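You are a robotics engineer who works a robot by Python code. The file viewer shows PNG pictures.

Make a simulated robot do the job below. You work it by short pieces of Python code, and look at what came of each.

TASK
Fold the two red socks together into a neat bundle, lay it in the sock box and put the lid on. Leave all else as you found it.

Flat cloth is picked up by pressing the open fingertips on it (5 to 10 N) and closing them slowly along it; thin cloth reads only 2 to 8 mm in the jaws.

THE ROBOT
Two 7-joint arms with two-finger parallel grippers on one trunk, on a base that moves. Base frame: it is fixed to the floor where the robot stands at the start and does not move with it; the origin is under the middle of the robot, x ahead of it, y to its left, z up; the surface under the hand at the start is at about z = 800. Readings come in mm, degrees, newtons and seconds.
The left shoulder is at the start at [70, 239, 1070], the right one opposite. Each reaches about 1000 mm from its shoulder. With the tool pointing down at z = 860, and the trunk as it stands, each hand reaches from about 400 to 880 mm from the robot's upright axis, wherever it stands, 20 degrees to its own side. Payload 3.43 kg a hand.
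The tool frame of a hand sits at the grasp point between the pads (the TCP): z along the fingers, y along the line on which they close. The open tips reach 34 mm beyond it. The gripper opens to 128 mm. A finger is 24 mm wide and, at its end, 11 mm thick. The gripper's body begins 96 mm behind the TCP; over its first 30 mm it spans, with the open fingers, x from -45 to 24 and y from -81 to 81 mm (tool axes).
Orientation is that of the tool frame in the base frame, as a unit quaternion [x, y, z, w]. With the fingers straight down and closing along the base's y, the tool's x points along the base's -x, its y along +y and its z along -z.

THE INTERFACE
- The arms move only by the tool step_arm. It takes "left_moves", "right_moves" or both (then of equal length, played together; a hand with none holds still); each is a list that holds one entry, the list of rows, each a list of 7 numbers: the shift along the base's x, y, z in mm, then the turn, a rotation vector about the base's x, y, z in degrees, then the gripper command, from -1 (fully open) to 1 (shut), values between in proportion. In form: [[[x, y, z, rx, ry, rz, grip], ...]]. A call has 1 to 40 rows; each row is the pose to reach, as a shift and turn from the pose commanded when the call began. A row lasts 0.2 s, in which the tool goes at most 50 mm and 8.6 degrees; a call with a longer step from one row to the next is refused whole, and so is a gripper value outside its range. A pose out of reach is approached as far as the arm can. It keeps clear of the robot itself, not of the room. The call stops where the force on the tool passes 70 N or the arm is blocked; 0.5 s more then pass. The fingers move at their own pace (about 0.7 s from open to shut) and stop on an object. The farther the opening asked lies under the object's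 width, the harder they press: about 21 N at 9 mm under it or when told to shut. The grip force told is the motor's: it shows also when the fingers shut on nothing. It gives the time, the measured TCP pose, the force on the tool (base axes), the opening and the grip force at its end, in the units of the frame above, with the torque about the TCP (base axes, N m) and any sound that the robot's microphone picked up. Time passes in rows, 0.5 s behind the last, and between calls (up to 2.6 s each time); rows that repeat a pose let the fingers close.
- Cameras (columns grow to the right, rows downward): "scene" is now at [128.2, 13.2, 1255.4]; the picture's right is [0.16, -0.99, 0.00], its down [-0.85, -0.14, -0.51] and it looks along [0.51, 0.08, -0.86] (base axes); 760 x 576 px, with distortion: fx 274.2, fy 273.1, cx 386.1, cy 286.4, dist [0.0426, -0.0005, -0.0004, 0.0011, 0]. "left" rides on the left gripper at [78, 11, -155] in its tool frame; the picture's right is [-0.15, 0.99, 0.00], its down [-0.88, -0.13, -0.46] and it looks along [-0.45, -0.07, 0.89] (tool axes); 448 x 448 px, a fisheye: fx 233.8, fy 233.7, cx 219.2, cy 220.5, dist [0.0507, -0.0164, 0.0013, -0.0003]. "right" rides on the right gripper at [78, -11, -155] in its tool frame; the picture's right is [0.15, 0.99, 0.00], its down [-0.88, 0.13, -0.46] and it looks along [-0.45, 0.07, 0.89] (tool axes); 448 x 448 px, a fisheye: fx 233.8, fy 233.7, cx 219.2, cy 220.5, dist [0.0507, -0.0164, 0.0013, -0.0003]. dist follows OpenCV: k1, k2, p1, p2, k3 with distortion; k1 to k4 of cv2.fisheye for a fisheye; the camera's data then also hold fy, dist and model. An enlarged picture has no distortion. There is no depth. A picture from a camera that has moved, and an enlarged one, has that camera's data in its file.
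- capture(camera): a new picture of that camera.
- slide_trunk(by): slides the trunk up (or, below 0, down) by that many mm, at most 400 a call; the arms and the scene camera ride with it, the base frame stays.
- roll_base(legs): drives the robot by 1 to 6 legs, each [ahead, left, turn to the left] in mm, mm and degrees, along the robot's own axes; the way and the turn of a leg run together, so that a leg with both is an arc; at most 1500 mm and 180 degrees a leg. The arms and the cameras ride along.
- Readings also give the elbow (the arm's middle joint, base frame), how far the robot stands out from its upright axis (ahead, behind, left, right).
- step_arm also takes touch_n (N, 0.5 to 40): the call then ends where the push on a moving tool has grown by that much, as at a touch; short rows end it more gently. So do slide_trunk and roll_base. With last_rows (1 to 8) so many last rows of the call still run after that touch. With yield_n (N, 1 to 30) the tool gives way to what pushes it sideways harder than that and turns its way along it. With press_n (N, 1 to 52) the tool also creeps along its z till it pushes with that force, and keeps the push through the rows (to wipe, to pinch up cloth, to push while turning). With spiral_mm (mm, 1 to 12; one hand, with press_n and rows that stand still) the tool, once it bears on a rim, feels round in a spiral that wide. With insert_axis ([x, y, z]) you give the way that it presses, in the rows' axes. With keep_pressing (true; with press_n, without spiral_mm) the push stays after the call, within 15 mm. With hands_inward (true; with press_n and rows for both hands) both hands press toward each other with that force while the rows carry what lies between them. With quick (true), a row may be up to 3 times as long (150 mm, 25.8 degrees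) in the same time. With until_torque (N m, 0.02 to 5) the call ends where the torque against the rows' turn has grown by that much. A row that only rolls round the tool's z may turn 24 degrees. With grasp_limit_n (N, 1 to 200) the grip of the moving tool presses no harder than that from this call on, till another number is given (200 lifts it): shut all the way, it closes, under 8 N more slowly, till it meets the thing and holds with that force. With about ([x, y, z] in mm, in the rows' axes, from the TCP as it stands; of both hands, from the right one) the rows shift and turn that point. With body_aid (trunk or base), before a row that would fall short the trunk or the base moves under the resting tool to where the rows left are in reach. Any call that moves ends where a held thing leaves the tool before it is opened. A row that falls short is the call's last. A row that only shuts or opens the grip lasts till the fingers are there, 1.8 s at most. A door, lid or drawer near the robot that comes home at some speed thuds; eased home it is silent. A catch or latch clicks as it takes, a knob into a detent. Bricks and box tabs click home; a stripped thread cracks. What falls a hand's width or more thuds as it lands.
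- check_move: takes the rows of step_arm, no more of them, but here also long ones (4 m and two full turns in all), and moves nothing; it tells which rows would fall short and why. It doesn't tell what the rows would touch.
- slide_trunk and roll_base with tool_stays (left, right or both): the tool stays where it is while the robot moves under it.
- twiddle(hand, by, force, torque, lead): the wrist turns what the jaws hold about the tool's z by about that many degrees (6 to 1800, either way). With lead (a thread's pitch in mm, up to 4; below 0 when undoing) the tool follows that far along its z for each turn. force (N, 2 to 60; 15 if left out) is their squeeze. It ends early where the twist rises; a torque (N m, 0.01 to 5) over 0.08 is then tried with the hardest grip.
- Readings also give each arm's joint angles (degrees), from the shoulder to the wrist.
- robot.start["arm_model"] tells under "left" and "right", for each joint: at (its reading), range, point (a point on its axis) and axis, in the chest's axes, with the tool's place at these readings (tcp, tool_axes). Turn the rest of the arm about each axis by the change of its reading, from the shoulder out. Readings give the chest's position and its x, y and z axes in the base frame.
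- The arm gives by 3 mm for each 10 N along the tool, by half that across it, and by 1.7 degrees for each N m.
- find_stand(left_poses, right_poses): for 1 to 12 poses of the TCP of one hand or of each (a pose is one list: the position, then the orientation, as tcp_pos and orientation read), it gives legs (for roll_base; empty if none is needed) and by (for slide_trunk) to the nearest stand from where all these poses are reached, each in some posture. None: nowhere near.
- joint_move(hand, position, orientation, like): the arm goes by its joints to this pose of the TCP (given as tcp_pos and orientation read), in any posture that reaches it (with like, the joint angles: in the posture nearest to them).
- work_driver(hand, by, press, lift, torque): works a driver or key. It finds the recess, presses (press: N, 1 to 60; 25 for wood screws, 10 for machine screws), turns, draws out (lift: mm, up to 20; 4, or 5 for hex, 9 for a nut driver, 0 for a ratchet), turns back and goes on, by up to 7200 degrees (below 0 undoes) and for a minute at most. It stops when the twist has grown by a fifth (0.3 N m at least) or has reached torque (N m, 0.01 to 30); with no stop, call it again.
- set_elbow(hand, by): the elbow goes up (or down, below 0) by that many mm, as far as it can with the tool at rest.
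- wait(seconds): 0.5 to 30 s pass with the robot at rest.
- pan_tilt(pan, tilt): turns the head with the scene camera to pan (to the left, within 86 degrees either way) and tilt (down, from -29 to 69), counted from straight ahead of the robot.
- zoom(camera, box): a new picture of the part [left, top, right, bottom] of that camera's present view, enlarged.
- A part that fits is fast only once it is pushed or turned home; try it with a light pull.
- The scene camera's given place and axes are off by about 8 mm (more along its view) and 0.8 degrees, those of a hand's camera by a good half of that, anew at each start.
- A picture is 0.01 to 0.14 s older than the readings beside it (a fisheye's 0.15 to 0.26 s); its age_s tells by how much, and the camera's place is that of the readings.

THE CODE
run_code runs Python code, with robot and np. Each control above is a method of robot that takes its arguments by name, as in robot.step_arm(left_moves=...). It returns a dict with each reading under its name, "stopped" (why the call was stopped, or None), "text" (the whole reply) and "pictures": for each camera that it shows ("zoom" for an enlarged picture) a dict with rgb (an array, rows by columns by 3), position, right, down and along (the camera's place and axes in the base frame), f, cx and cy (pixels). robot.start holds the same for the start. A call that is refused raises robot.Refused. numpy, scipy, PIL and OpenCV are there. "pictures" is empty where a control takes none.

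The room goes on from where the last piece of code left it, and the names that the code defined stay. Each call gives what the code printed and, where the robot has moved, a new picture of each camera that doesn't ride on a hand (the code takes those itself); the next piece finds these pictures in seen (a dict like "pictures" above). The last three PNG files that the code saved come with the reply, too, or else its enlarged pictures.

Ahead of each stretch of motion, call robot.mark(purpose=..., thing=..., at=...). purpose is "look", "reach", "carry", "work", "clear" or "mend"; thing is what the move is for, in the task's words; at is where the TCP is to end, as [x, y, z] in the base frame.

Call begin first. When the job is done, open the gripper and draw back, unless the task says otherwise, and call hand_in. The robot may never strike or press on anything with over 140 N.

Request:
begin()

```text
The code runs in /workdir/runs/start0.
time_s: 0.0
left_tcp_pos: [590.1, 434.2, 1038.7]
left_orientation: [0.0, 1.0, 0.0, -0.001]
left_ft_force: [0.2, 0.7, 0.7]
left_moment: [-0.01, -0.04, 0.01]
left_grip_width: 128.2
left_grip_force: 0.1
left_joint angles: [101.2, 57.4, -73.8, 90.6, 96.8, -115.3, 35.6]
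left_elbow: [318.7, 583.5, 1129.9]
right_tcp_pos: [701.6, -172.7, 961.6]
right_orientation: [0.001, 1.0, -0.002, 0.0]
right_ft_force: [1.1, 0.3, -0.1]
right_moment: [0.0, 0.01, 0.03]
right_grip_width: 128.1
right_grip_force: 0.0
right_joint angles: [86.6, 23.9, -61.5, 76.7, 79.7, -115.4, 49.7]
right_elbow: [474.7, -386.4, 1060.5]
trunk travel left (down, up): [-550.0, 390.0]
robot x, y, heading: [-0.9, 1.2, -0.2]
stands out: [759.0, 299.0, 663.0, 473.0]
chest position: [4.0, 0.8, 1068.6]
chest axes: [[1.0, 0.0, -0.0045], [0.0, 1.0, -0.001], [0.0045, 0.001, 1.0]]
head pan, tilt: [9.3, 58.8]
at 0 s; pictures: scene
```

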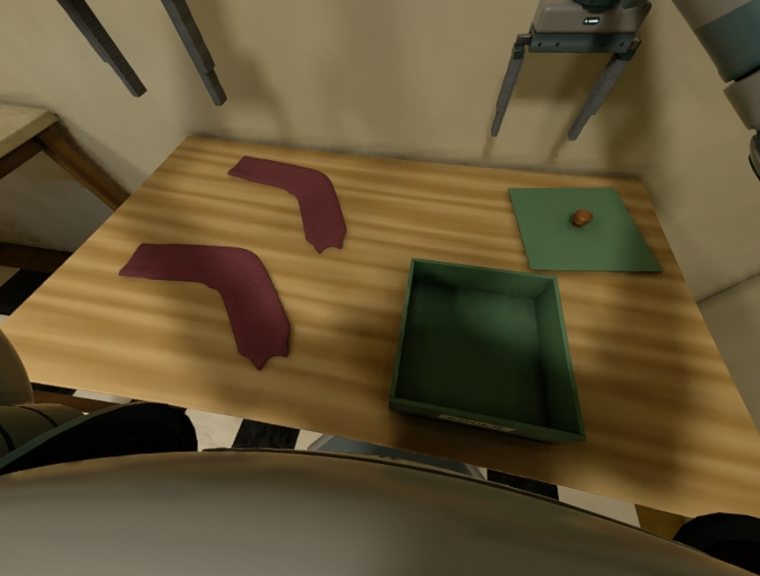

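```python
import cv2
from PIL import Image
print(robot.start.keys())
p=robot.start['pictures']['scene']
print({k:v for k,v in p.items() if k!='rgb'})
Image.fromarray(p['rgb']).resize((1520,1152),Image.LANCZOS).save('s0.png')
z1=robot.zoom(camera='scene',box=[100,130,380,390])
z2=robot.zoom(camera='scene',box=[370,160,680,460])
for z in (z1,z2):
    print({k:(v if k!='rgb' else v.shape) for k,v in z['pictures']['zoom'].items()})
Image.fromarray(z1['pictures']['zoom']['rgb']).save('z1.png')
Image.fromarray(z2['pictures']['zoom']['rgb']).save('z2.png')
```

```text
dict_keys(['stopped', 'text', 'time_s', 'left_tcp_pos', 'left_orientation', 'left_ft_force', 'left_moment', 'left_grip_width', 'left_grip_force', 'left_joint angles', 'left_elbow', 'right_tcp_pos', 'right_orientation', 'right_ft_force', 'right_moment', 'right_grip_width', 'right_grip_force', 'right_joint angles', 'right_elbow', 'trunk travel left (down, up)', 'robot x, y, heading', 'stands out', 'chest position', 'chest axes', 'head pan, tilt', 'pictures', 'arm_model'])
{'position': array([ 128.2,   13.2, 1255.4]), 'right': array([ 1.624e-01, -9.867e-01,  3.000e-04]), 'down': array([-0.846 , -0.1394, -0.5147]), 'along': array([ 0.5079,  0.0834, -0.8574]), 'f': 274.2, 'cx': 386.1, 'cy': 286.4, 'fy': 273.1, 'dist': array([ 0.0426, -0.0005, -0.0004,  0.0011,  0.    ]), 'model': 'radial', 'age_s': 0.025}
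{'position': array([ 128.2,   13.2, 1255.4]), 'right': array([ 1.624e-01, -9.867e-01,  3.000e-04]), 'down': array([-0.846 , -0.1394, -0.5147]), 'along': array([ 0.5079,  0.0834, -0.8574]), 'f': 610.2, 'cx': 692.9, 'cy': 344.5, 'age_s': 0.025, 'rgb': (575, 760, 3)}
{'position': array([ 128.2,   13.2, 1255.4]), 'right': array([ 1.624e-01, -9.867e-01,  3.000e-04]), 'down': array([-0.846 , -0.1394, -0.5147]), 'along': array([ 0.5079,  0.0834, -0.8574]), 'f': 530.2, 'cx': 124.2, 'cy': 243.0, 'age_s': 0.025, 'rgb': (575, 760, 3)}
at 0 s; pictures: s0.png, z1.png, z2.png
```

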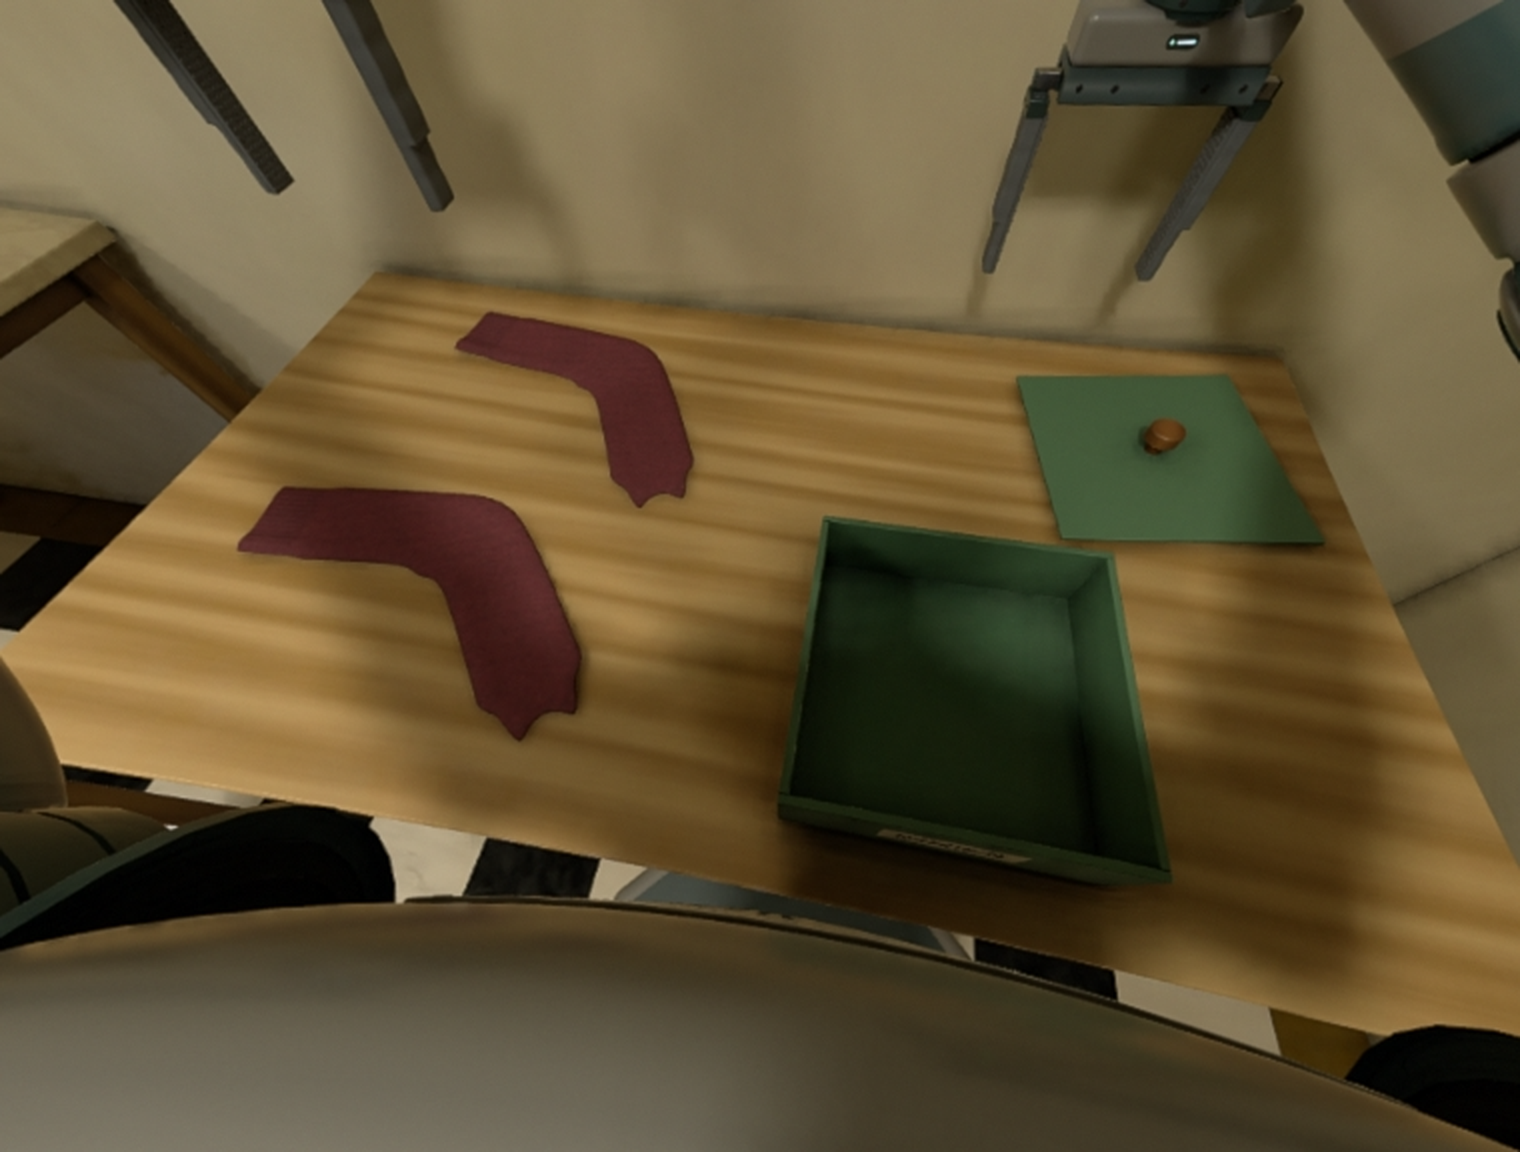

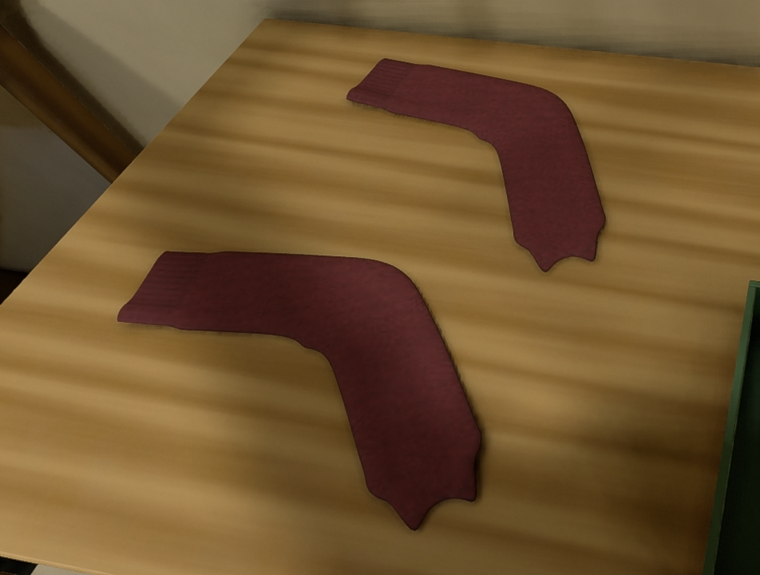

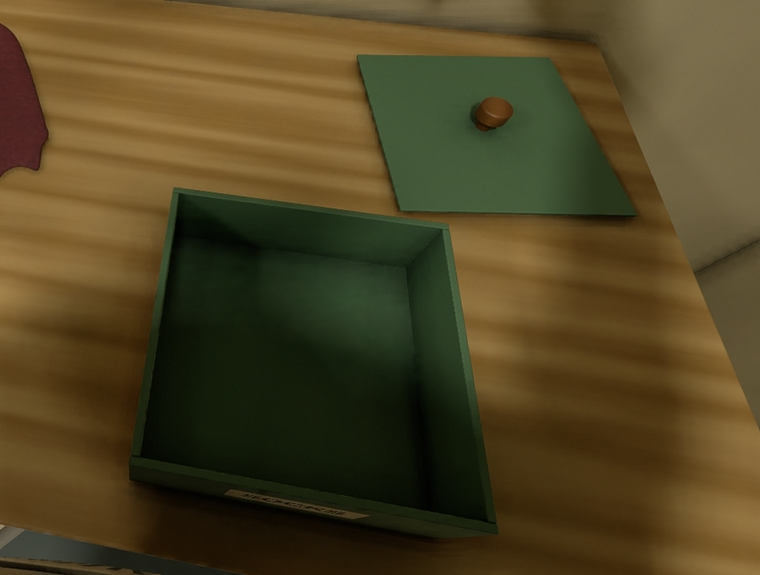

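```python
from scipy.spatial.transform import Rotation as Rot
def proj(p,P):
    P=np.atleast_2d(np.asarray(P,float))-p['position']
    X=np.stack([P@p['right'],P@p['down'],P@p['along']],-1)
    fy=p.get('fy',p['f'])
    m=p.get('model')
    if m is None:
        x=X[:,0]/X[:,2];y=X[:,1]/X[:,2]
    elif m=='radial':
        x=X[:,0]/X[:,2];y=X[:,1]/X[:,2]
        k1,k2,p1,p2,k3=p['dist'];r2=x*x+y*y
        s=1+k1*r2+k2*r2**2+k3*r2**3
        x,y=x*s+2*p1*x*y+p2*(r2+2*x*x),y*s+p1*(r2+2*y*y)+2*p2*x*y
    else:
        r=np.hypot(X[:,0],X[:,1]);th=np.arctan2(r,X[:,2]);k=p['dist']
        td=th*(1+k[0]*th**2+k[1]*th**4+k[2]*th**6+k[3]*th**8)
        x=X[:,0]/np.maximum(r,1e-9)*td;y=X[:,1]/np.maximum(r,1e-9)*td
    uv=np.stack([x*p['f']+p['cx'],y*fy+p['cy']],-1)
    if m!='fisheye': uv[X[:,2]<=0]=-1e4
    return uv
def ray(p,uv):
    uv=np.atleast_2d(np.asarray(uv,float))
    K=np.array([[p['f'],0,p['cx']],[0,p.get('fy',p['f']),p['cy']],[0,0,1]])
    m=p.get('model')
    if m is None: n=(uv-[p['cx'],p['cy']])/p['f']
    elif m=='radial': n=cv2.undistortPointsIter(uv[:,None],K,np.array(p['dist']),None,None,(3,50,1e-8))[:,0]
    else: n=cv2.fisheye.undistortPoints(uv[:,None],K,np.array(p['dist']))[:,0]
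    d=n[:,:1]*p['right']+n[:,1:]*p['down']+p['along']
    return d/np.linalg.norm(d,axis=1,keepdims=True)
def onz(p,uv,z):
    d=ray(p,uv);t=(z-p['position'][2])/d[:,2]
    return p['position']+d*t[:,None]
def ortho(p,xr,yr,z,s=2,grid=50):
    xs=np.arange(xr[1],xr[0],-1/s);ys=np.arange(yr[1],yr[0],-1/s)
    Y,X=np.meshgrid(ys,xs)
    uv=proj(p,np.stack([X.ravel(),Y.ravel(),np.full(X.size,z)],-1)).astype(np.float32)
    im=cv2.remap(p['rgb'],uv[:,0].reshape(X.shape),uv[:,1].reshape(X.shape),cv2.INTER_CUBIC)
    if grid:
        o=im.copy()
        for x in range(int(np.ceil(xr[0]/grid))*grid,xr[1]+1,grid):
            r=int((xr[1]-x)*s);cv2.line(o,(0,r),(im.shape[1],r),(255,255,255),1)
        for y in range(int(np.ceil(yr[0]/grid))*grid,yr[1]+1,grid):
            c=int((yr[1]-y)*s);cv2.line(o,(c,0),(c,im.shape[0]),(255,255,255),1)
        im=cv2.addWeighted(im,0.7,o,0.3,0)
        for x in range(int(np.ceil(xr[0]/grid))*grid,xr[1]+1,grid):
            cv2.putText(im,str(x),(2,int((xr[1]-x)*s)-2),0,0.45,(255,255,0),1)
        for y in range(int(np.ceil(yr[0]/grid))*grid,yr[1]+1,grid):
            cv2.putText(im,str(y),(int((yr[1]-y)*s)+2,12),0,0.45,(255,255,0),1)
    return im
def save(im,n): Image.fromarray(im).save(n)
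S0=p
save(ortho(S0,(200,850),(-450,650),800,1.3),'o.png')
L0=robot.capture(camera='left')['pictures']['left'];R0=robot.capture(camera='right')['pictures']['right']
print({k:v for k,v in L0.items() if k!='rgb'})
save(cv2.resize(np.hstack([L0['rgb'],R0['rgb']]),None,fx=1.8,fy=1.8,interpolation=cv2.INTER_CUBIC),'h.png')
save(ortho(L0,(200,850),(-450,650),800,1.3),'ol.png')
print(robot.start['arm_model']['left'])
```

```text
{'position': array([ 513.1,  445.7, 1192.9]), 'right': array([ 0.1448,  0.9895, -0.0015]), 'down': array([ 0.8818, -0.1283,  0.4538]), 'along': array([ 0.4487, -0.0671, -0.8912]), 'f': 233.8, 'cx': 219.2, 'cy': 220.5, 'fy': 233.7, 'dist': array([ 0.0507, -0.0164,  0.0013, -0.0003]), 'model': 'fisheye', 'age_s': 0.18}
{'at': [101.21, 57.41, -73.81, 90.64, 96.84, -115.28, 35.65], 'range': [[-66.0, 170.0], [-23.0, 147.0], [-147.0, 147.0], [2.0, 144.0], [-164.0, 164.0], [-115.0, 115.0], [-172.0, 172.0]], 'point': [[65.2, 162.2, 0.8], [65.2, 238.3, 0.9], [133.0, 346.6, 14.8], [315.4, 582.3, 61.3], [411.7, 552.9, 111.5], [579.1, 432.2, 210.5], [579.6, 432.3, 155.5]], 'axis': [[0.0, -1.0, -0.001], [-0.1988, -0.001, 0.98], [-0.5279, -0.8424, -0.1079], [0.4211, -0.1493, -0.8946], [-0.7316, 0.5271, -0.4323], [-0.5825, -0.8128, -0.0055], [-0.0079, -0.0011, 1.0]], 'slides': [False, False, False, False, False, False, False], 'tcp': [581.0, 432.5, -25.5], 'tool_axes': [[-1.0, -0.0004, -0.0079], [-0.0004, 1.0, 0.0011], [0.0079, 0.0011, -1.0]]}
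at 0 s; pictures: o.png, h.png, ol.png
```

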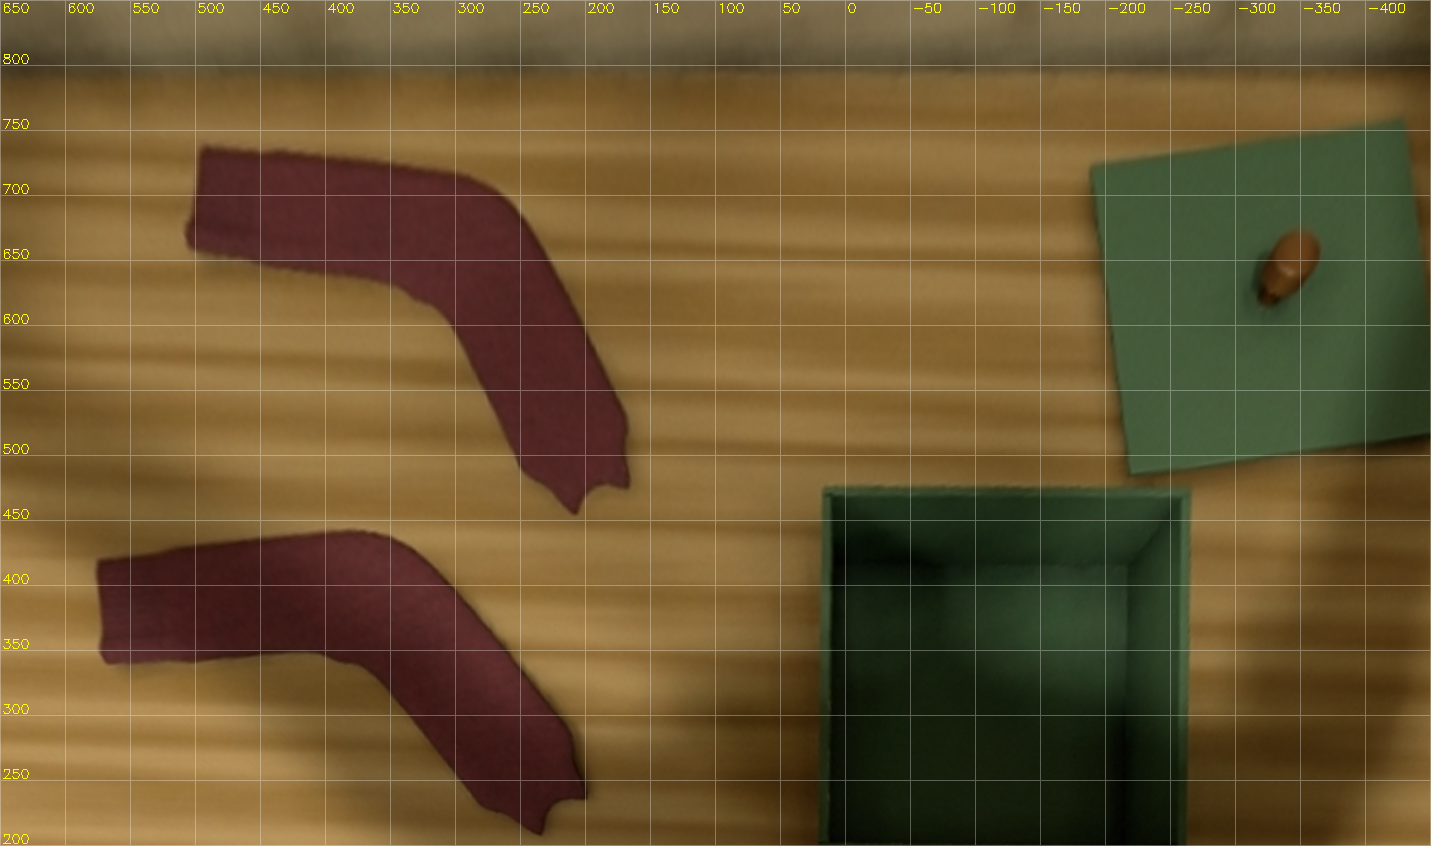

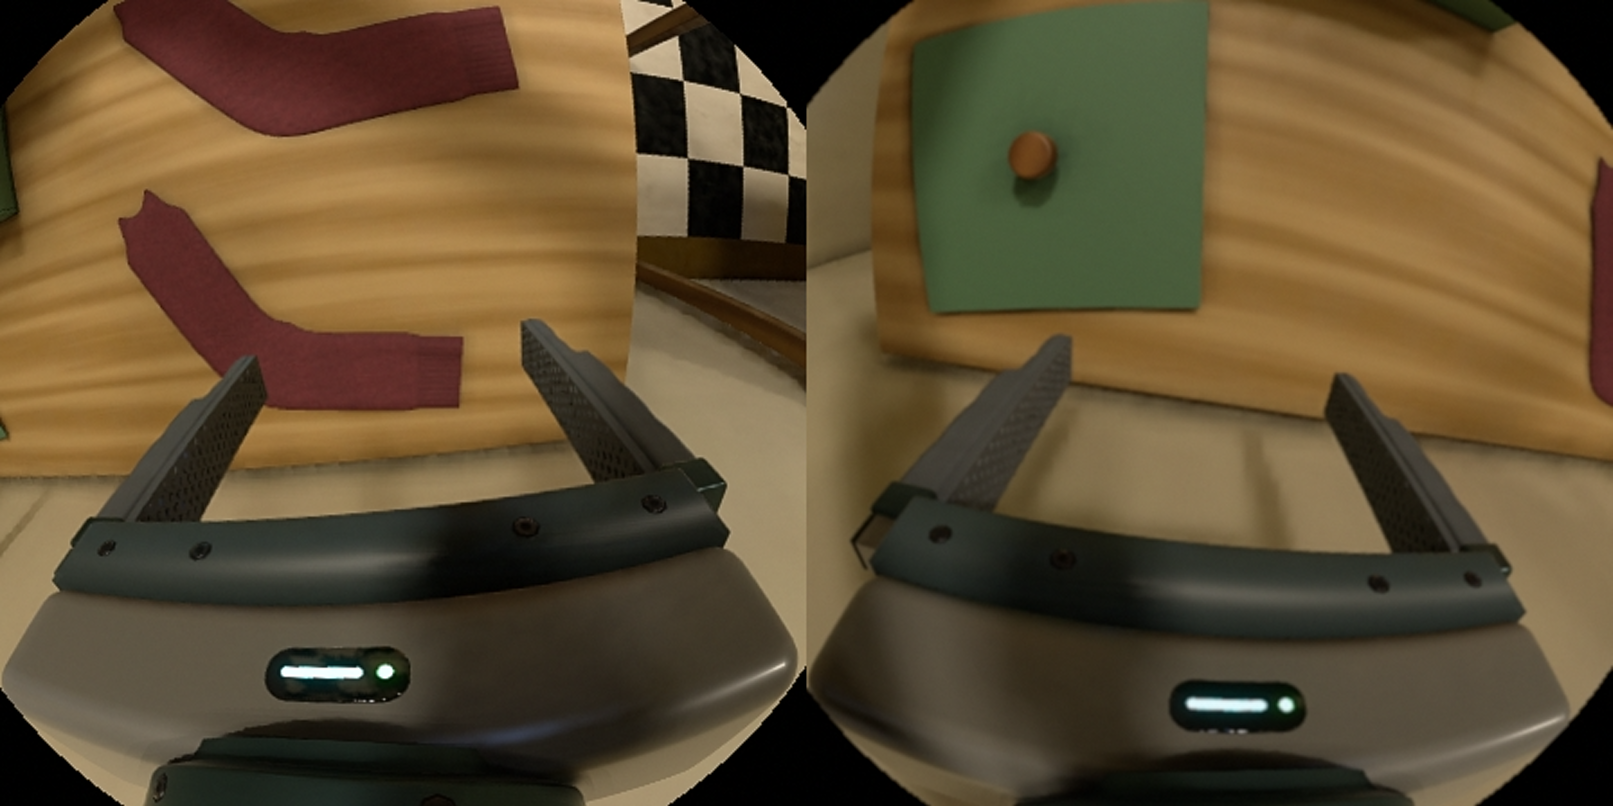

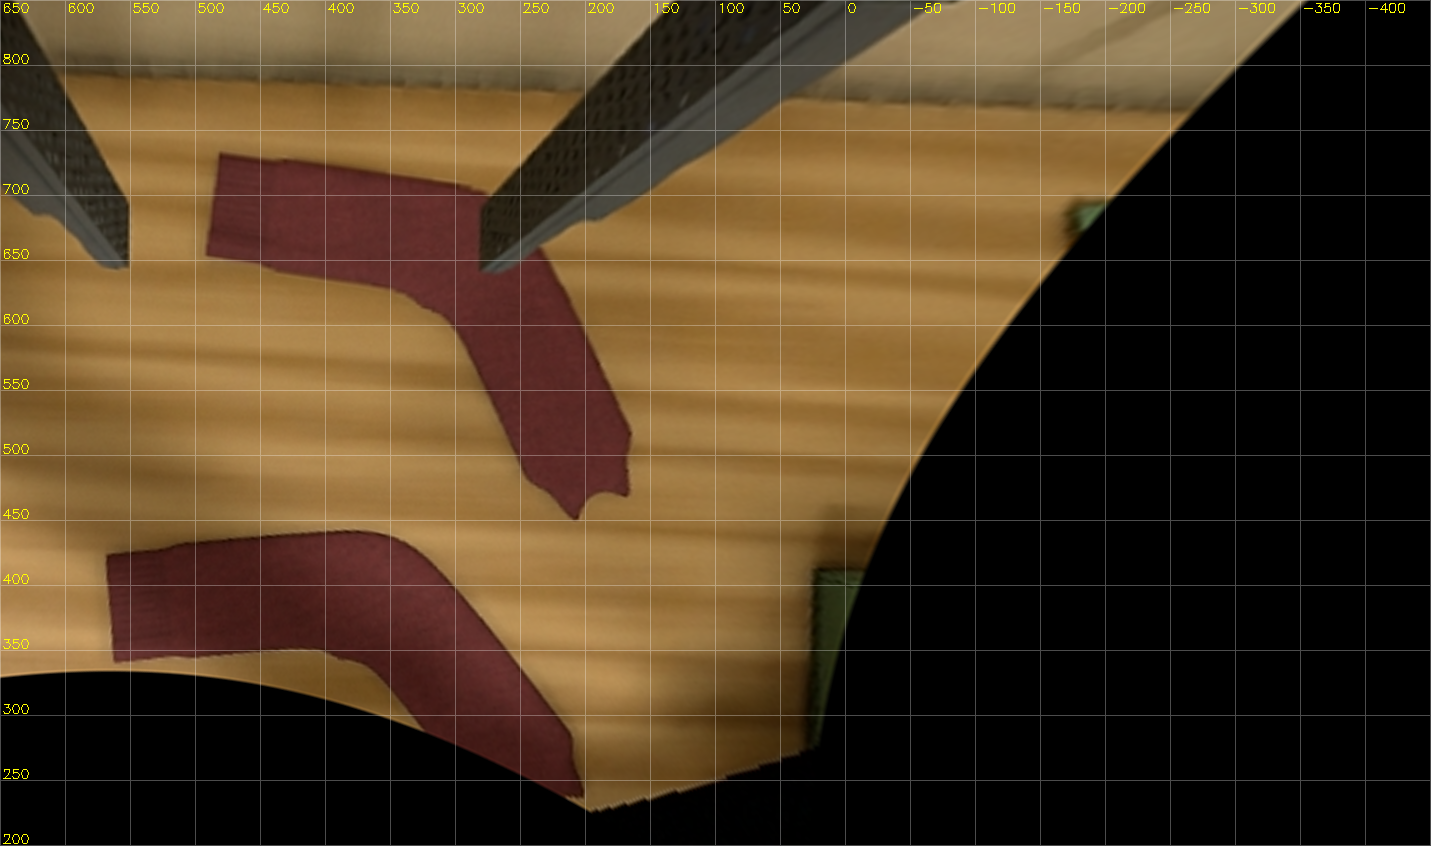

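```python
def Z(cam,box):
    return robot.zoom(camera=cam,box=box)['pictures']['zoom']
za=Z('scene',[215,270,335,380]); zb=Z('left',[50,90,270,250]); zc=Z('scene',[490,170,680,290])
save(np.vstack([za['rgb'][:575,:760],zc['rgb'][:575,:760]]),'a.png'); save(zb['rgb'],'b.png')
print(zb['rgb'].shape)
save(ortho(S0,(50,850),(-600,900),800,1.0),'o.png')
```

```text
(448, 448, 3)
at 0 s; pictures: a.png, b.png, o.png
```

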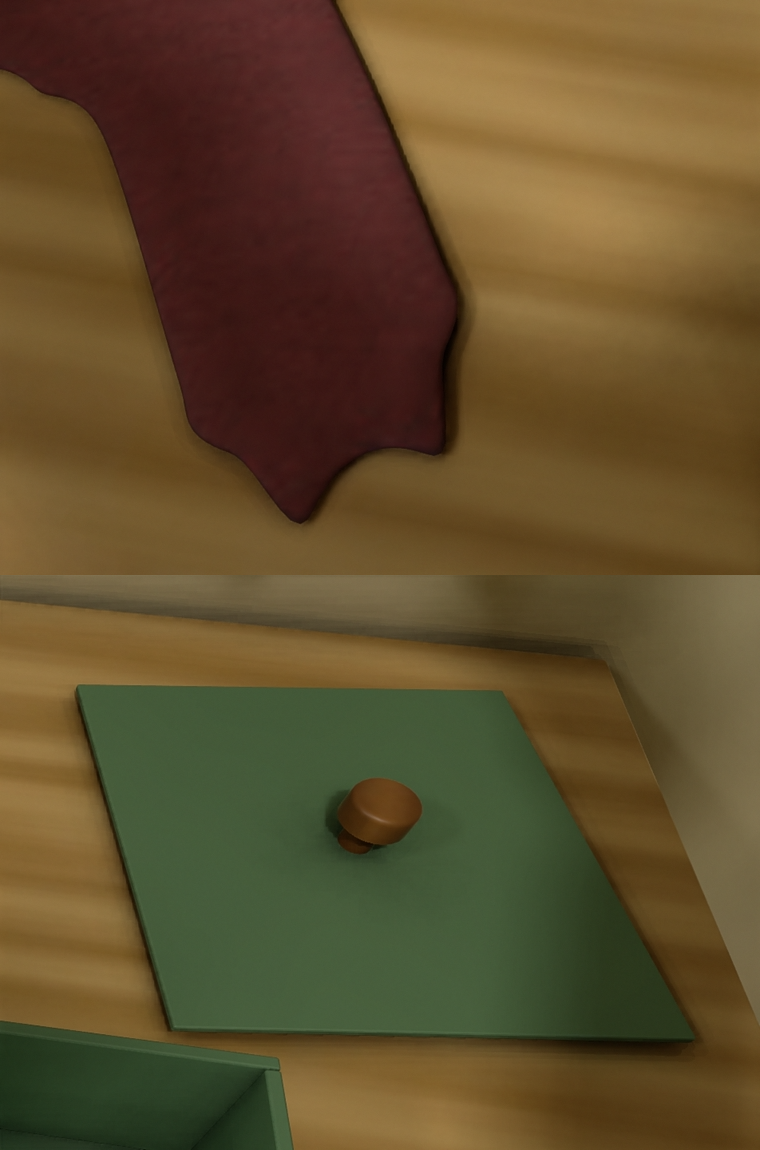

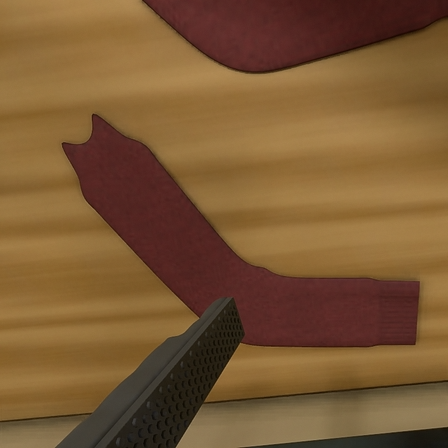

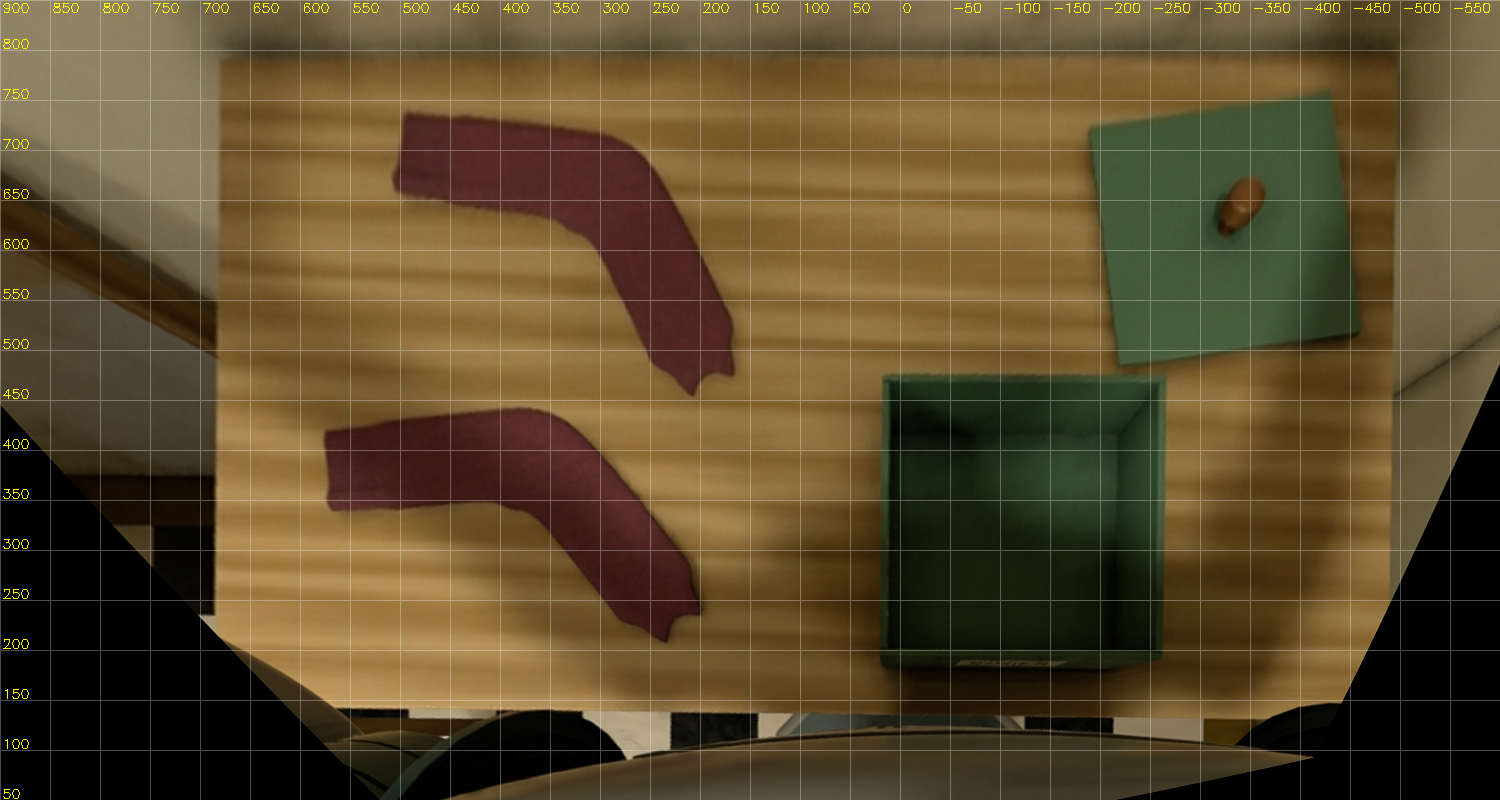

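```python
def redmask(im):
    f=im.astype(float)+1
    return ((f[...,0]/f[...,1]>1.65)&(f[...,2]/f[...,1]>0.72)&(f[...,0]>25)).astype(np.uint8)
def outlines(p,z,xr=(150,800),yr=(-50,680),s=2):
    im=ortho(p,xr,yr,z,s,0); m=cv2.morphologyEx(redmask(im),cv2.MORPH_OPEN,np.ones((3,3),np.uint8))
    cs,_=cv2.findContours(m,cv2.RETR_EXTERNAL,cv2.CHAIN_APPROX_NONE)
    cs=[c[:,0].astype(float) for c in cs if cv2.contourArea(c)>500*s*s]
    return [np.stack([xr[1]-c[:,1]/s,yr[1]-c[:,0]/s],-1) for c in cs]
Z1=z1['pictures']['zoom']
from scipy.spatial import cKDTree
from scipy.optimize import least_squares
def R2(a): a=np.radians(a); return np.array([[np.cos(a),-np.sin(a)],[np.sin(a),np.cos(a)]])
def icp(A,B,x0,scale=False):
    t=cKDTree(B);c=A.mean(0)
    f=lambda x: t.query((A-c)@R2(x[2]).T*(x[3] if scale else 1)+c+x[:2])[0]
    r=least_squares(f,x0,loss='soft_l1',f_scale=2,diff_step=None,x_scale=[1,1,.3,.01][:len(x0)],jac='3-point')
    return r.x,np.median(f(r.x)),c
for z in (800,810):
    O=sorted(outlines(Z1,z),key=lambda c:-c[:,0].mean())
    print(z,[ (c.mean(0).round(1),cv2.contourArea(c.astype(np.float32))) for c in O])
    print(icp(O[0],O[1],[*(O[1].mean(0)-O[0].mean(0)),12,1],True))
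    for c in O: print(cv2.approxPolyDP(c.astype(np.float32),3,True)[:,0].round().tolist())
    OL=sorted(outlines(L0,z),key=lambda c:-c[:,0].mean())
    for c in OL: print('L',cv2.approxPolyDP(c.astype(np.float32),3,True)[:,0].round().tolist())
def Rdown(yaw,tilt=None):
    R=Rot.from_euler('z',yaw,degrees=True)*Rot.from_quat([0,1,0,0])
    if tilt is not None: R=Rot.from_rotvec(tilt,degrees=True)*R
    return R
def pose(P,R): return [*map(float,P),*map(float,R.as_quat())]
lp=[pose([688,455,836],Rdown(-7)),pose([381,535,836],Rdown(6)),pose([480,480,1020],Rdown(6))]
rp=[pose([505,215,836],Rdown(-63)),pose([258,252,836],Rdown(-50)),pose([350,200,1020],Rdown(-50)),pose([600,-305,840],Rdown(8)),pose([300,-105,900],Rdown(0))]
print(robot.find_stand(left_poses=lp,right_poses=rp)['text'])
rp[0]=pose([505,215,836],Rdown(27));rp[1]=pose([258,252,836],Rdown(40));rp[2]=pose([350,200,1020],Rdown(40))
print(robot.find_stand(left_poses=lp,right_poses=rp)['text'])
print(robot.start['arm_model']['right'])
```

```text
800 [(array([624., 321.]), 36351.125), (array([348.1, 385.8]), 36328.75)]
(array([-276.5899457 ,   61.07629187,   12.88363298,    0.9988848 ]), np.float64(0.32089038515296353), array([623.99516908, 321.00375738]))
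[[733.0, 492.0], [682.0, 500.0], [672.0, 506.0], [658.0, 502.0], [645.0, 441.0], [633.0, 350.0], [616.0, 318.0], [592.0, 297.0], [486.0, 244.0], [478.0, 230.0], [456.0, 209.0], [476.0, 194.0], [476.0, 167.0], [530.0, 169.0], [652.0, 230.0], [682.0, 249.0], [702.0, 268.0], [711.0, 288.0], [731.0, 432.0]]
[[416.0, 572.0], [350.0, 572.0], [340.0, 567.0], [341.0, 506.0], [350.0, 424.0], [341.0, 377.0], [318.0, 349.0], [230.0, 279.0], [209.0, 234.0], [231.0, 226.0], [238.0, 200.0], [290.0, 214.0], [398.0, 302.0], [432.0, 342.0], [440.0, 367.0], [440.0, 393.0]]
L [[728.0, 478.0], [655.0, 488.0], [631.0, 354.0], [609.0, 309.0], [592.0, 294.0], [480.0, 240.0], [454.0, 210.0], [474.0, 191.0], [472.0, 170.0], [520.0, 169.0], [658.0, 238.0], [639.0, 266.0], [642.0, 281.0], [698.0, 278.0], [716.0, 365.0]]
L [[420.0, 566.0], [342.0, 560.0], [352.0, 456.0], [352.0, 400.0], [336.0, 360.0], [286.0, 323.0], [239.0, 221.0], [244.0, 206.0], [258.0, 212.0], [286.0, 214.0], [386.0, 292.0], [432.0, 340.0], [438.0, 362.0], [440.0, 392.0], [430.0, 508.0]]
810 [(array([613.5, 314.5]), 34768.375), (array([342.9, 377.1]), 34740.0)]
(array([-270.51007985,   59.98651253,   12.92797005,    0.99879416]), np.float64(0.3301599900779744), array([613.46446281, 314.50523416]))
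[[719.0, 482.0], [671.0, 489.0], [661.0, 494.0], [647.0, 491.0], [619.0, 336.0], [602.0, 306.0], [592.0, 296.0], [476.0, 238.0], [470.0, 226.0], [449.0, 205.0], [470.0, 185.0], [468.0, 164.0], [520.0, 166.0], [641.0, 226.0], [670.0, 244.0], [689.0, 262.0], [698.0, 282.0], [718.0, 420.0]]
[[410.0, 560.0], [344.0, 560.0], [336.0, 556.0], [344.0, 395.0], [329.0, 356.0], [228.0, 272.0], [208.0, 229.0], [218.0, 228.0], [228.0, 222.0], [235.0, 196.0], [286.0, 209.0], [396.0, 299.0], [427.0, 338.0], [433.0, 384.0]]
L [[722.0, 478.0], [660.0, 488.0], [651.0, 486.0], [622.0, 338.0], [606.0, 312.0], [593.0, 300.0], [482.0, 246.0], [456.0, 216.0], [474.0, 198.0], [473.0, 176.0], [521.0, 176.0], [654.0, 242.0], [636.0, 270.0], [638.0, 285.0], [680.0, 286.0], [692.0, 280.0], [700.0, 303.0], [710.0, 358.0]]
L [[422.0, 562.0], [346.0, 556.0], [358.0, 428.0], [356.0, 401.0], [340.0, 362.0], [300.0, 328.0], [292.0, 327.0], [246.0, 226.0], [250.0, 213.0], [292.0, 221.0], [395.0, 301.0], [434.0, 344.0], [440.0, 364.0], [441.0, 400.0]]
legs: [[75.0, 150.0, 0.0], [0.0, 0.0, -15.0]]
by: 300.0
legs: []
by: -100.0
{'at': [86.58, 23.86, -61.47, 76.7, 79.68, -115.4, 49.66], 'range': [[-66.0, 170.0], [-23.0, 147.0], [-147.0, 147.0], [2.0, 144.0], [-164.0, 164.0], [-115.0, 115.0], [-172.0, 172.0]], 'point': [[65.2, -164.4, 0.5], [65.2, -240.5, 0.4], [182.5, -292.5, -6.1], [468.8, -387.6, -6.4], [557.5, -332.3, 35.3], [690.5, -174.7, 134.7], [691.0, -174.7, 79.7]], 'axis': [[0.0, -1.0, -0.001], [-0.0551, 0.001, -0.9985], [0.9132, -0.4044, -0.0508], [-0.1445, -0.4378, 0.8874], [0.5809, 0.6885, 0.4342], [0.7622, -0.6473, 0.0066], [0.0088, 0.0002, -1.0]], 'slides': [False, False, False, False, False, False, False], 'tcp': [692.6, -174.7, -101.3], 'tool_axes': [[-1.0, -0.0001, -0.0088], [-0.0001, 1.0, 0.0002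], [0.0088, 0.0002, -1.0]]}
at 0 s; pictures: scene
```

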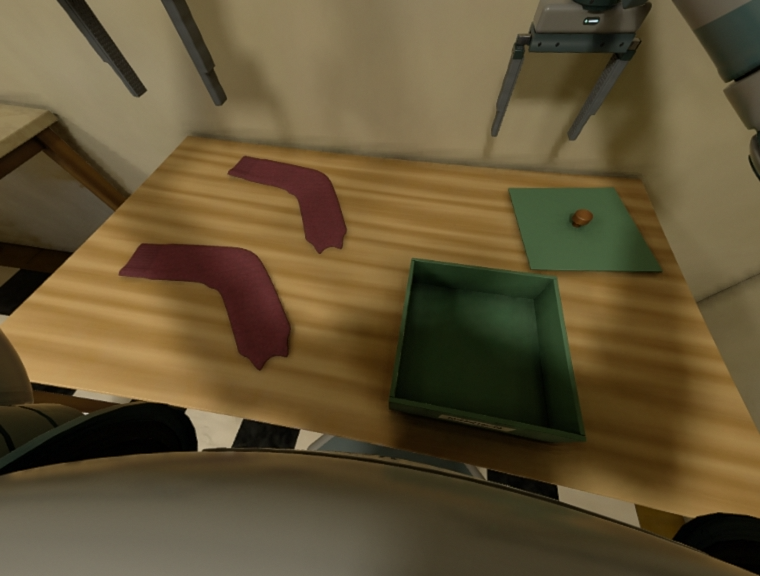

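```python
AM=robot.start['arm_model']
def fk(h,q):
    m=AM[h];R=np.eye(3);t=np.zeros(3);pts=[]
    for i in range(7):
        a=np.array(m['axis'][i]);a=a/np.linalg.norm(a);pt=np.array(m['point'][i])
        pts.append(R@pt+t)
        Ri=Rot.from_rotvec(a*np.radians(q[i]-m['at'][i])).as_matrix()
        t=R@(pt-Ri@pt)+t;R=R@Ri
    return R@np.array(m['tcp'])+t,R@np.array(m['tool_axes']).T,pts
def ik(h,P,Rt,q0,chest,w=0.02):
    rg=np.array(AM[h]['range']);q0=np.clip(q0,rg[:,0]+.01,rg[:,1]-.01)
    def f(q):
        p_,R_,_=fk(h,q)
        return np.r_[p_+chest-P,300*Rot.from_matrix(R_@Rt.as_matrix().T).as_rotvec(),w*(q-q0)]
    r=least_squares(f,q0,bounds=(rg[:,0],rg[:,1]))
    return r.x,np.linalg.norm(r.fun[:6]),fk(h,r.x)[2][3]+chest
LP=[([688,455,836],-7),([688,455,1000],-7),([470,470,1000],6),([381,535,836],6)]
RP=[([505,215,836],-63),([505,215,1000],-63),([350,200,1000],-50),([258,252,836],-50),([600,-305,840],8),([300,-105,900],0)]
for bx,by,bz in [(0,0,0),(0,0,150),(-110,200,0),(-110,200,100),(-120,280,100),(-100,150,150)]:
    print('stand',bx,by,bz)
    ch=np.array([4+bx,.8+by,1068.6+bz])
    for h,PP in (('left',LP),('right',RP)):
        q=np.array(AM[h]['at'])
        for P,yw in PP:
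            q,e,el=ik(h,np.array(P),Rdown(yw),q,ch)
            print('  ',h,P,round(e,1),q.round(),el.round())
```

```text
stand 0 0 0
   left [688, 455, 836] 0.0 [ 85.  51. -81.  73.  85. -94.  15.] [ 364.  551. 1049.]
   left [688, 455, 1000] 0.0 [  99.   47.  -78.   67.   89. -109.   13.] [ 378.  533. 1126.]
   left [470, 470, 1000] 0.0 [ 101.   74.  -76.  111.  102. -111.   46.] [ 210.  643. 1106.]
   left [381, 535, 836] 0.0 [ 90.  94. -90. 123.  90. -90.  35.] [  70.  669. 1070.]
   right [505, 215, 836] 0.0 [  70.  -16.  -65.   80.   63. -115.  149.] [453. -93. 943.]
   right [505, 215, 1000] 0.0 [  92.  -16.  -64.   74.   85. -115.  153.] [ 471.  -91. 1097.]
   right [350, 200, 1000] 0.0 [  91.  -18.  -64.  100.   96. -115.  169.] [ 468.  -82. 1091.]
   right [258, 252, 836] 25.5 [  73.  -23.  -81.  104.   79. -107.  172.] [436. -43. 962.]
   right [600, -305, 840] 0.0 [  77.   49.  -70.  102.   84. -102.   43.] [ 368. -543. 1011.]
   right [300, -105, 900] 28.2 [ 95.  25. -79. 144. 107. -94. 120.] [ 468. -395. 1111.]
stand 0 0 150
   left [688, 455, 836] 0.0 [ 73.  48. -83.  68.  82. -80.  13.] [ 366.  538. 1134.]
   left [688, 455, 1000] 0.0 [ 86.  51. -81.  73.  86. -96.  15.] [ 365.  550. 1206.]
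   left [470, 470, 1000] 0.0 [ 84.  78. -81. 117.  91. -94.  44.] [ 186.  652. 1214.]
   left [381, 535, 836] 0.0 [ 70.  90. -95. 118.  77. -68.  37.] [ 100.  667. 1205.]
   right [505, 215, 836] 0.0 [  55.  -15.  -68.   76.   48. -107.  140.] [ 409. -100.  996.]
   right [505, 215, 1000] 0.0 [  72.  -16.  -65.   80.   65. -115.  150.] [ 457.  -94. 1106.]
   right [350, 200, 1000] 0.0 [  71.  -16.  -73.  105.   77. -115.  166.] [ 455.  -92. 1100.]
   right [258, 252, 836] 0.0 [  57.  -22.  -94.  100.   61. -103.  169.] [ 394.  -51. 1011.]
   right [600, -305, 840] 0.0 [ 70.  49. -83.  98.  76. -84.  42.] [ 360. -540. 1119.]
   right [300, -105, 900] 24.8 [  68.   27.  -87.  144.   76. -102.  116.] [ 438. -403. 1073.]
stand -110 200 0
   left [688, 455, 836] 0.0 [ 87.  22. -83.  47.  84. -93.  18.] [ 369.  567. 1057.]
   left [688, 455, 1000] 0.0 [ 100.   17.  -81.   36.   86. -105.   13.] [ 370.  534. 1151.]
   left [470, 470, 1000] 0.0 [ 101.   46.  -80.  102.  102. -106.   64.] [ 272.  726. 1138.]
   left [381, 535, 836] 0.0 [ 87.  63. -86. 123.  90. -92.  65.] [ 181.  807. 1062.]
   right [505, 215, 836] 0.0 [  70.    7.  -60.   87.   67. -115.  133.] [369. -65. 941.]
   right [505, 215, 1000] 0.0 [  91.    8.  -65.   81.   88. -115.  137.] [ 387.  -69. 1095.]
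   right [350, 200, 1000] 0.0 [  90.   12.  -63.  112.  101. -115.  152.] [ 384. -102. 1088.]
   right [258, 252, 836] 0.0 [  76.    5.  -77.  125.   85. -108.  167.] [377. -48. 971.]
   right [600, -305, 840] 0.0 [ 84.  49. -76.  61.  82. -96.   4.] [ 265. -340. 1044.]
   right [300, -105, 900] 0.0 [  89.   64.  -76.  137.  100. -100.   73.] [ 173. -412. 1075.]
stand -110 200 100
   left [688, 455, 836] 0.0 [ 80.  20. -84.  44.  82. -85.  16.] [ 367.  557. 1104.]
   left [688, 455, 1000] 0.0 [ 92.  21. -82.  45.  85. -98.  17.] [ 370.  562. 1192.]
   left [470, 470, 1000] 0.0 [ 91.  48. -81. 106.  93. -99.  65.] [ 269.  736. 1181.]
   left [381, 535, 836] 0.0 [ 75.  62. -88. 121.  79. -84.  65.] [ 180.  804. 1114.]
   right [505, 215, 836] 0.0 [  61.    7.  -61.   85.   57. -110.  128.] [342. -66. 976.]
   right [505, 215, 1000] 0.0 [  79.    8.  -62.   86.   76. -115.  136.] [ 382.  -70. 1101.]
   right [350, 200, 1000] 0.0 [  78.   13.  -65.  117.   89. -115.  151.] [ 377. -106. 1094.]
   right [258, 252, 836] 0.0 [  62.    7.  -81.  123.   69. -109.  160.] [342. -61. 976.]
   right [600, -305, 840] 0.0 [ 73.  47. -73.  59.  78. -89.   2.] [ 263. -333. 1090.]
   right [300, -105, 900] 0.0 [ 70.  64. -73. 138.  84. -96.  72.] [ 163. -413. 1106.]
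stand -120 280 100
   left [688, 455, 836] 0.0 [ 81.  11. -85.  36.  82. -85.  18.] [ 371.  568. 1106.]
   left [688, 455, 1000] 0.0 [ 93.  12. -83.  38.  86. -97.  19.] [ 374.  575. 1196.]
   left [470, 470, 1000] 0.0 [ 91.  38. -82. 104.  93. -99.  72.] [ 305.  760. 1183.]
   left [381, 535, 836] 0.0 [ 76.  52. -89. 121.  78. -86.  75.] [ 231.  836. 1101.]
   right [505, 215, 836] 0.0 [  60.   16.  -59.   90.   60. -109.  124.] [322. -53. 977.]
   right [505, 215, 1000] 0.0 [  78.   17.  -61.   91.   78. -115.  131.] [ 361.  -59. 1100.]
   right [350, 200, 1000] 0.0 [  77.   24.  -63.  122.   91. -115.  145.] [ 346. -106. 1093.]
   right [258, 252, 836] 0.0 [  60.   19.  -77.  131.   70. -109.  156.] [315. -65. 970.]
   right [600, -305, 840] 0.1 [ 75.  44. -71.  40.  77. -88. -14.] [ 269. -237. 1097.]
   right [300, -105, 900] 0.0 [ 69.  75. -73. 132.  85. -92.  56.] [  84. -365. 1129.]
stand -100 150 150
   left [688, 455, 836] 0.0 [ 76.  24. -84.  43.  82. -81.  12.] [ 364.  533. 1129.]
   left [688, 455, 1000] 0.0 [ 88.  27. -83.  50.  85. -94.  16.] [ 366.  555. 1214.]
   left [470, 470, 1000] 0.0 [ 86.  55. -82. 108.  89. -95.  59.] [ 244.  719. 1205.]
   left [381, 535, 836] 0.0 [ 70.  67. -90. 117.  75. -77.  58.] [ 154.  772. 1153.]
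   right [505, 215, 836] 0.0 [  58.    2.  -64.   79.   53. -105.  128.] [ 341.  -73. 1005.]
   right [505, 215, 1000] 0.0 [  72.    1.  -61.   84.   67. -115.  136.] [ 383.  -72. 1105.]
   right [350, 200, 1000] 0.0 [  72.    6.  -68.  114.   81. -115.  152.] [ 381. -107. 1099.]
   right [258, 252, 836] 0.0 [  57.    1.  -85.  115.   61. -107.  158.] [332. -68. 990.]
   right [600, -305, 840] 0.0 [ 68.  46. -73.  65.  76. -85.  10.] [ 271. -376. 1112.]
   right [300, -105, 900] 0.0 [ 62.  56. -73. 139.  75. -97.  79.] [ 207. -428. 1103.]
at 0 s; pictures: none, as the robot has not moved
```

```python
za=Z('scene',[110,225,270,305]); zb=Z('left',[150,0,300,90]); zc=Z('left',[55,95,135,175]); zd=Z('left',[195,165,275,245])
def boost(im,g=0.6): return (255*(im/255.)**g).astype(np.uint8)
save(boost(za['rgb']),'a.png'); save(boost(np.hstack([zb['rgb'],zc['rgb'],zd['rgb']])),'b.png')
im=ortho(Z1,(190,760),(150,600),803,2.2,0).astype(float)
save(np.clip((im[...,0]-40)*3.2,0,255).astype(np.uint8),'c.png')
```

```text
at 0 s; pictures: a.png, b.png, c.png
```

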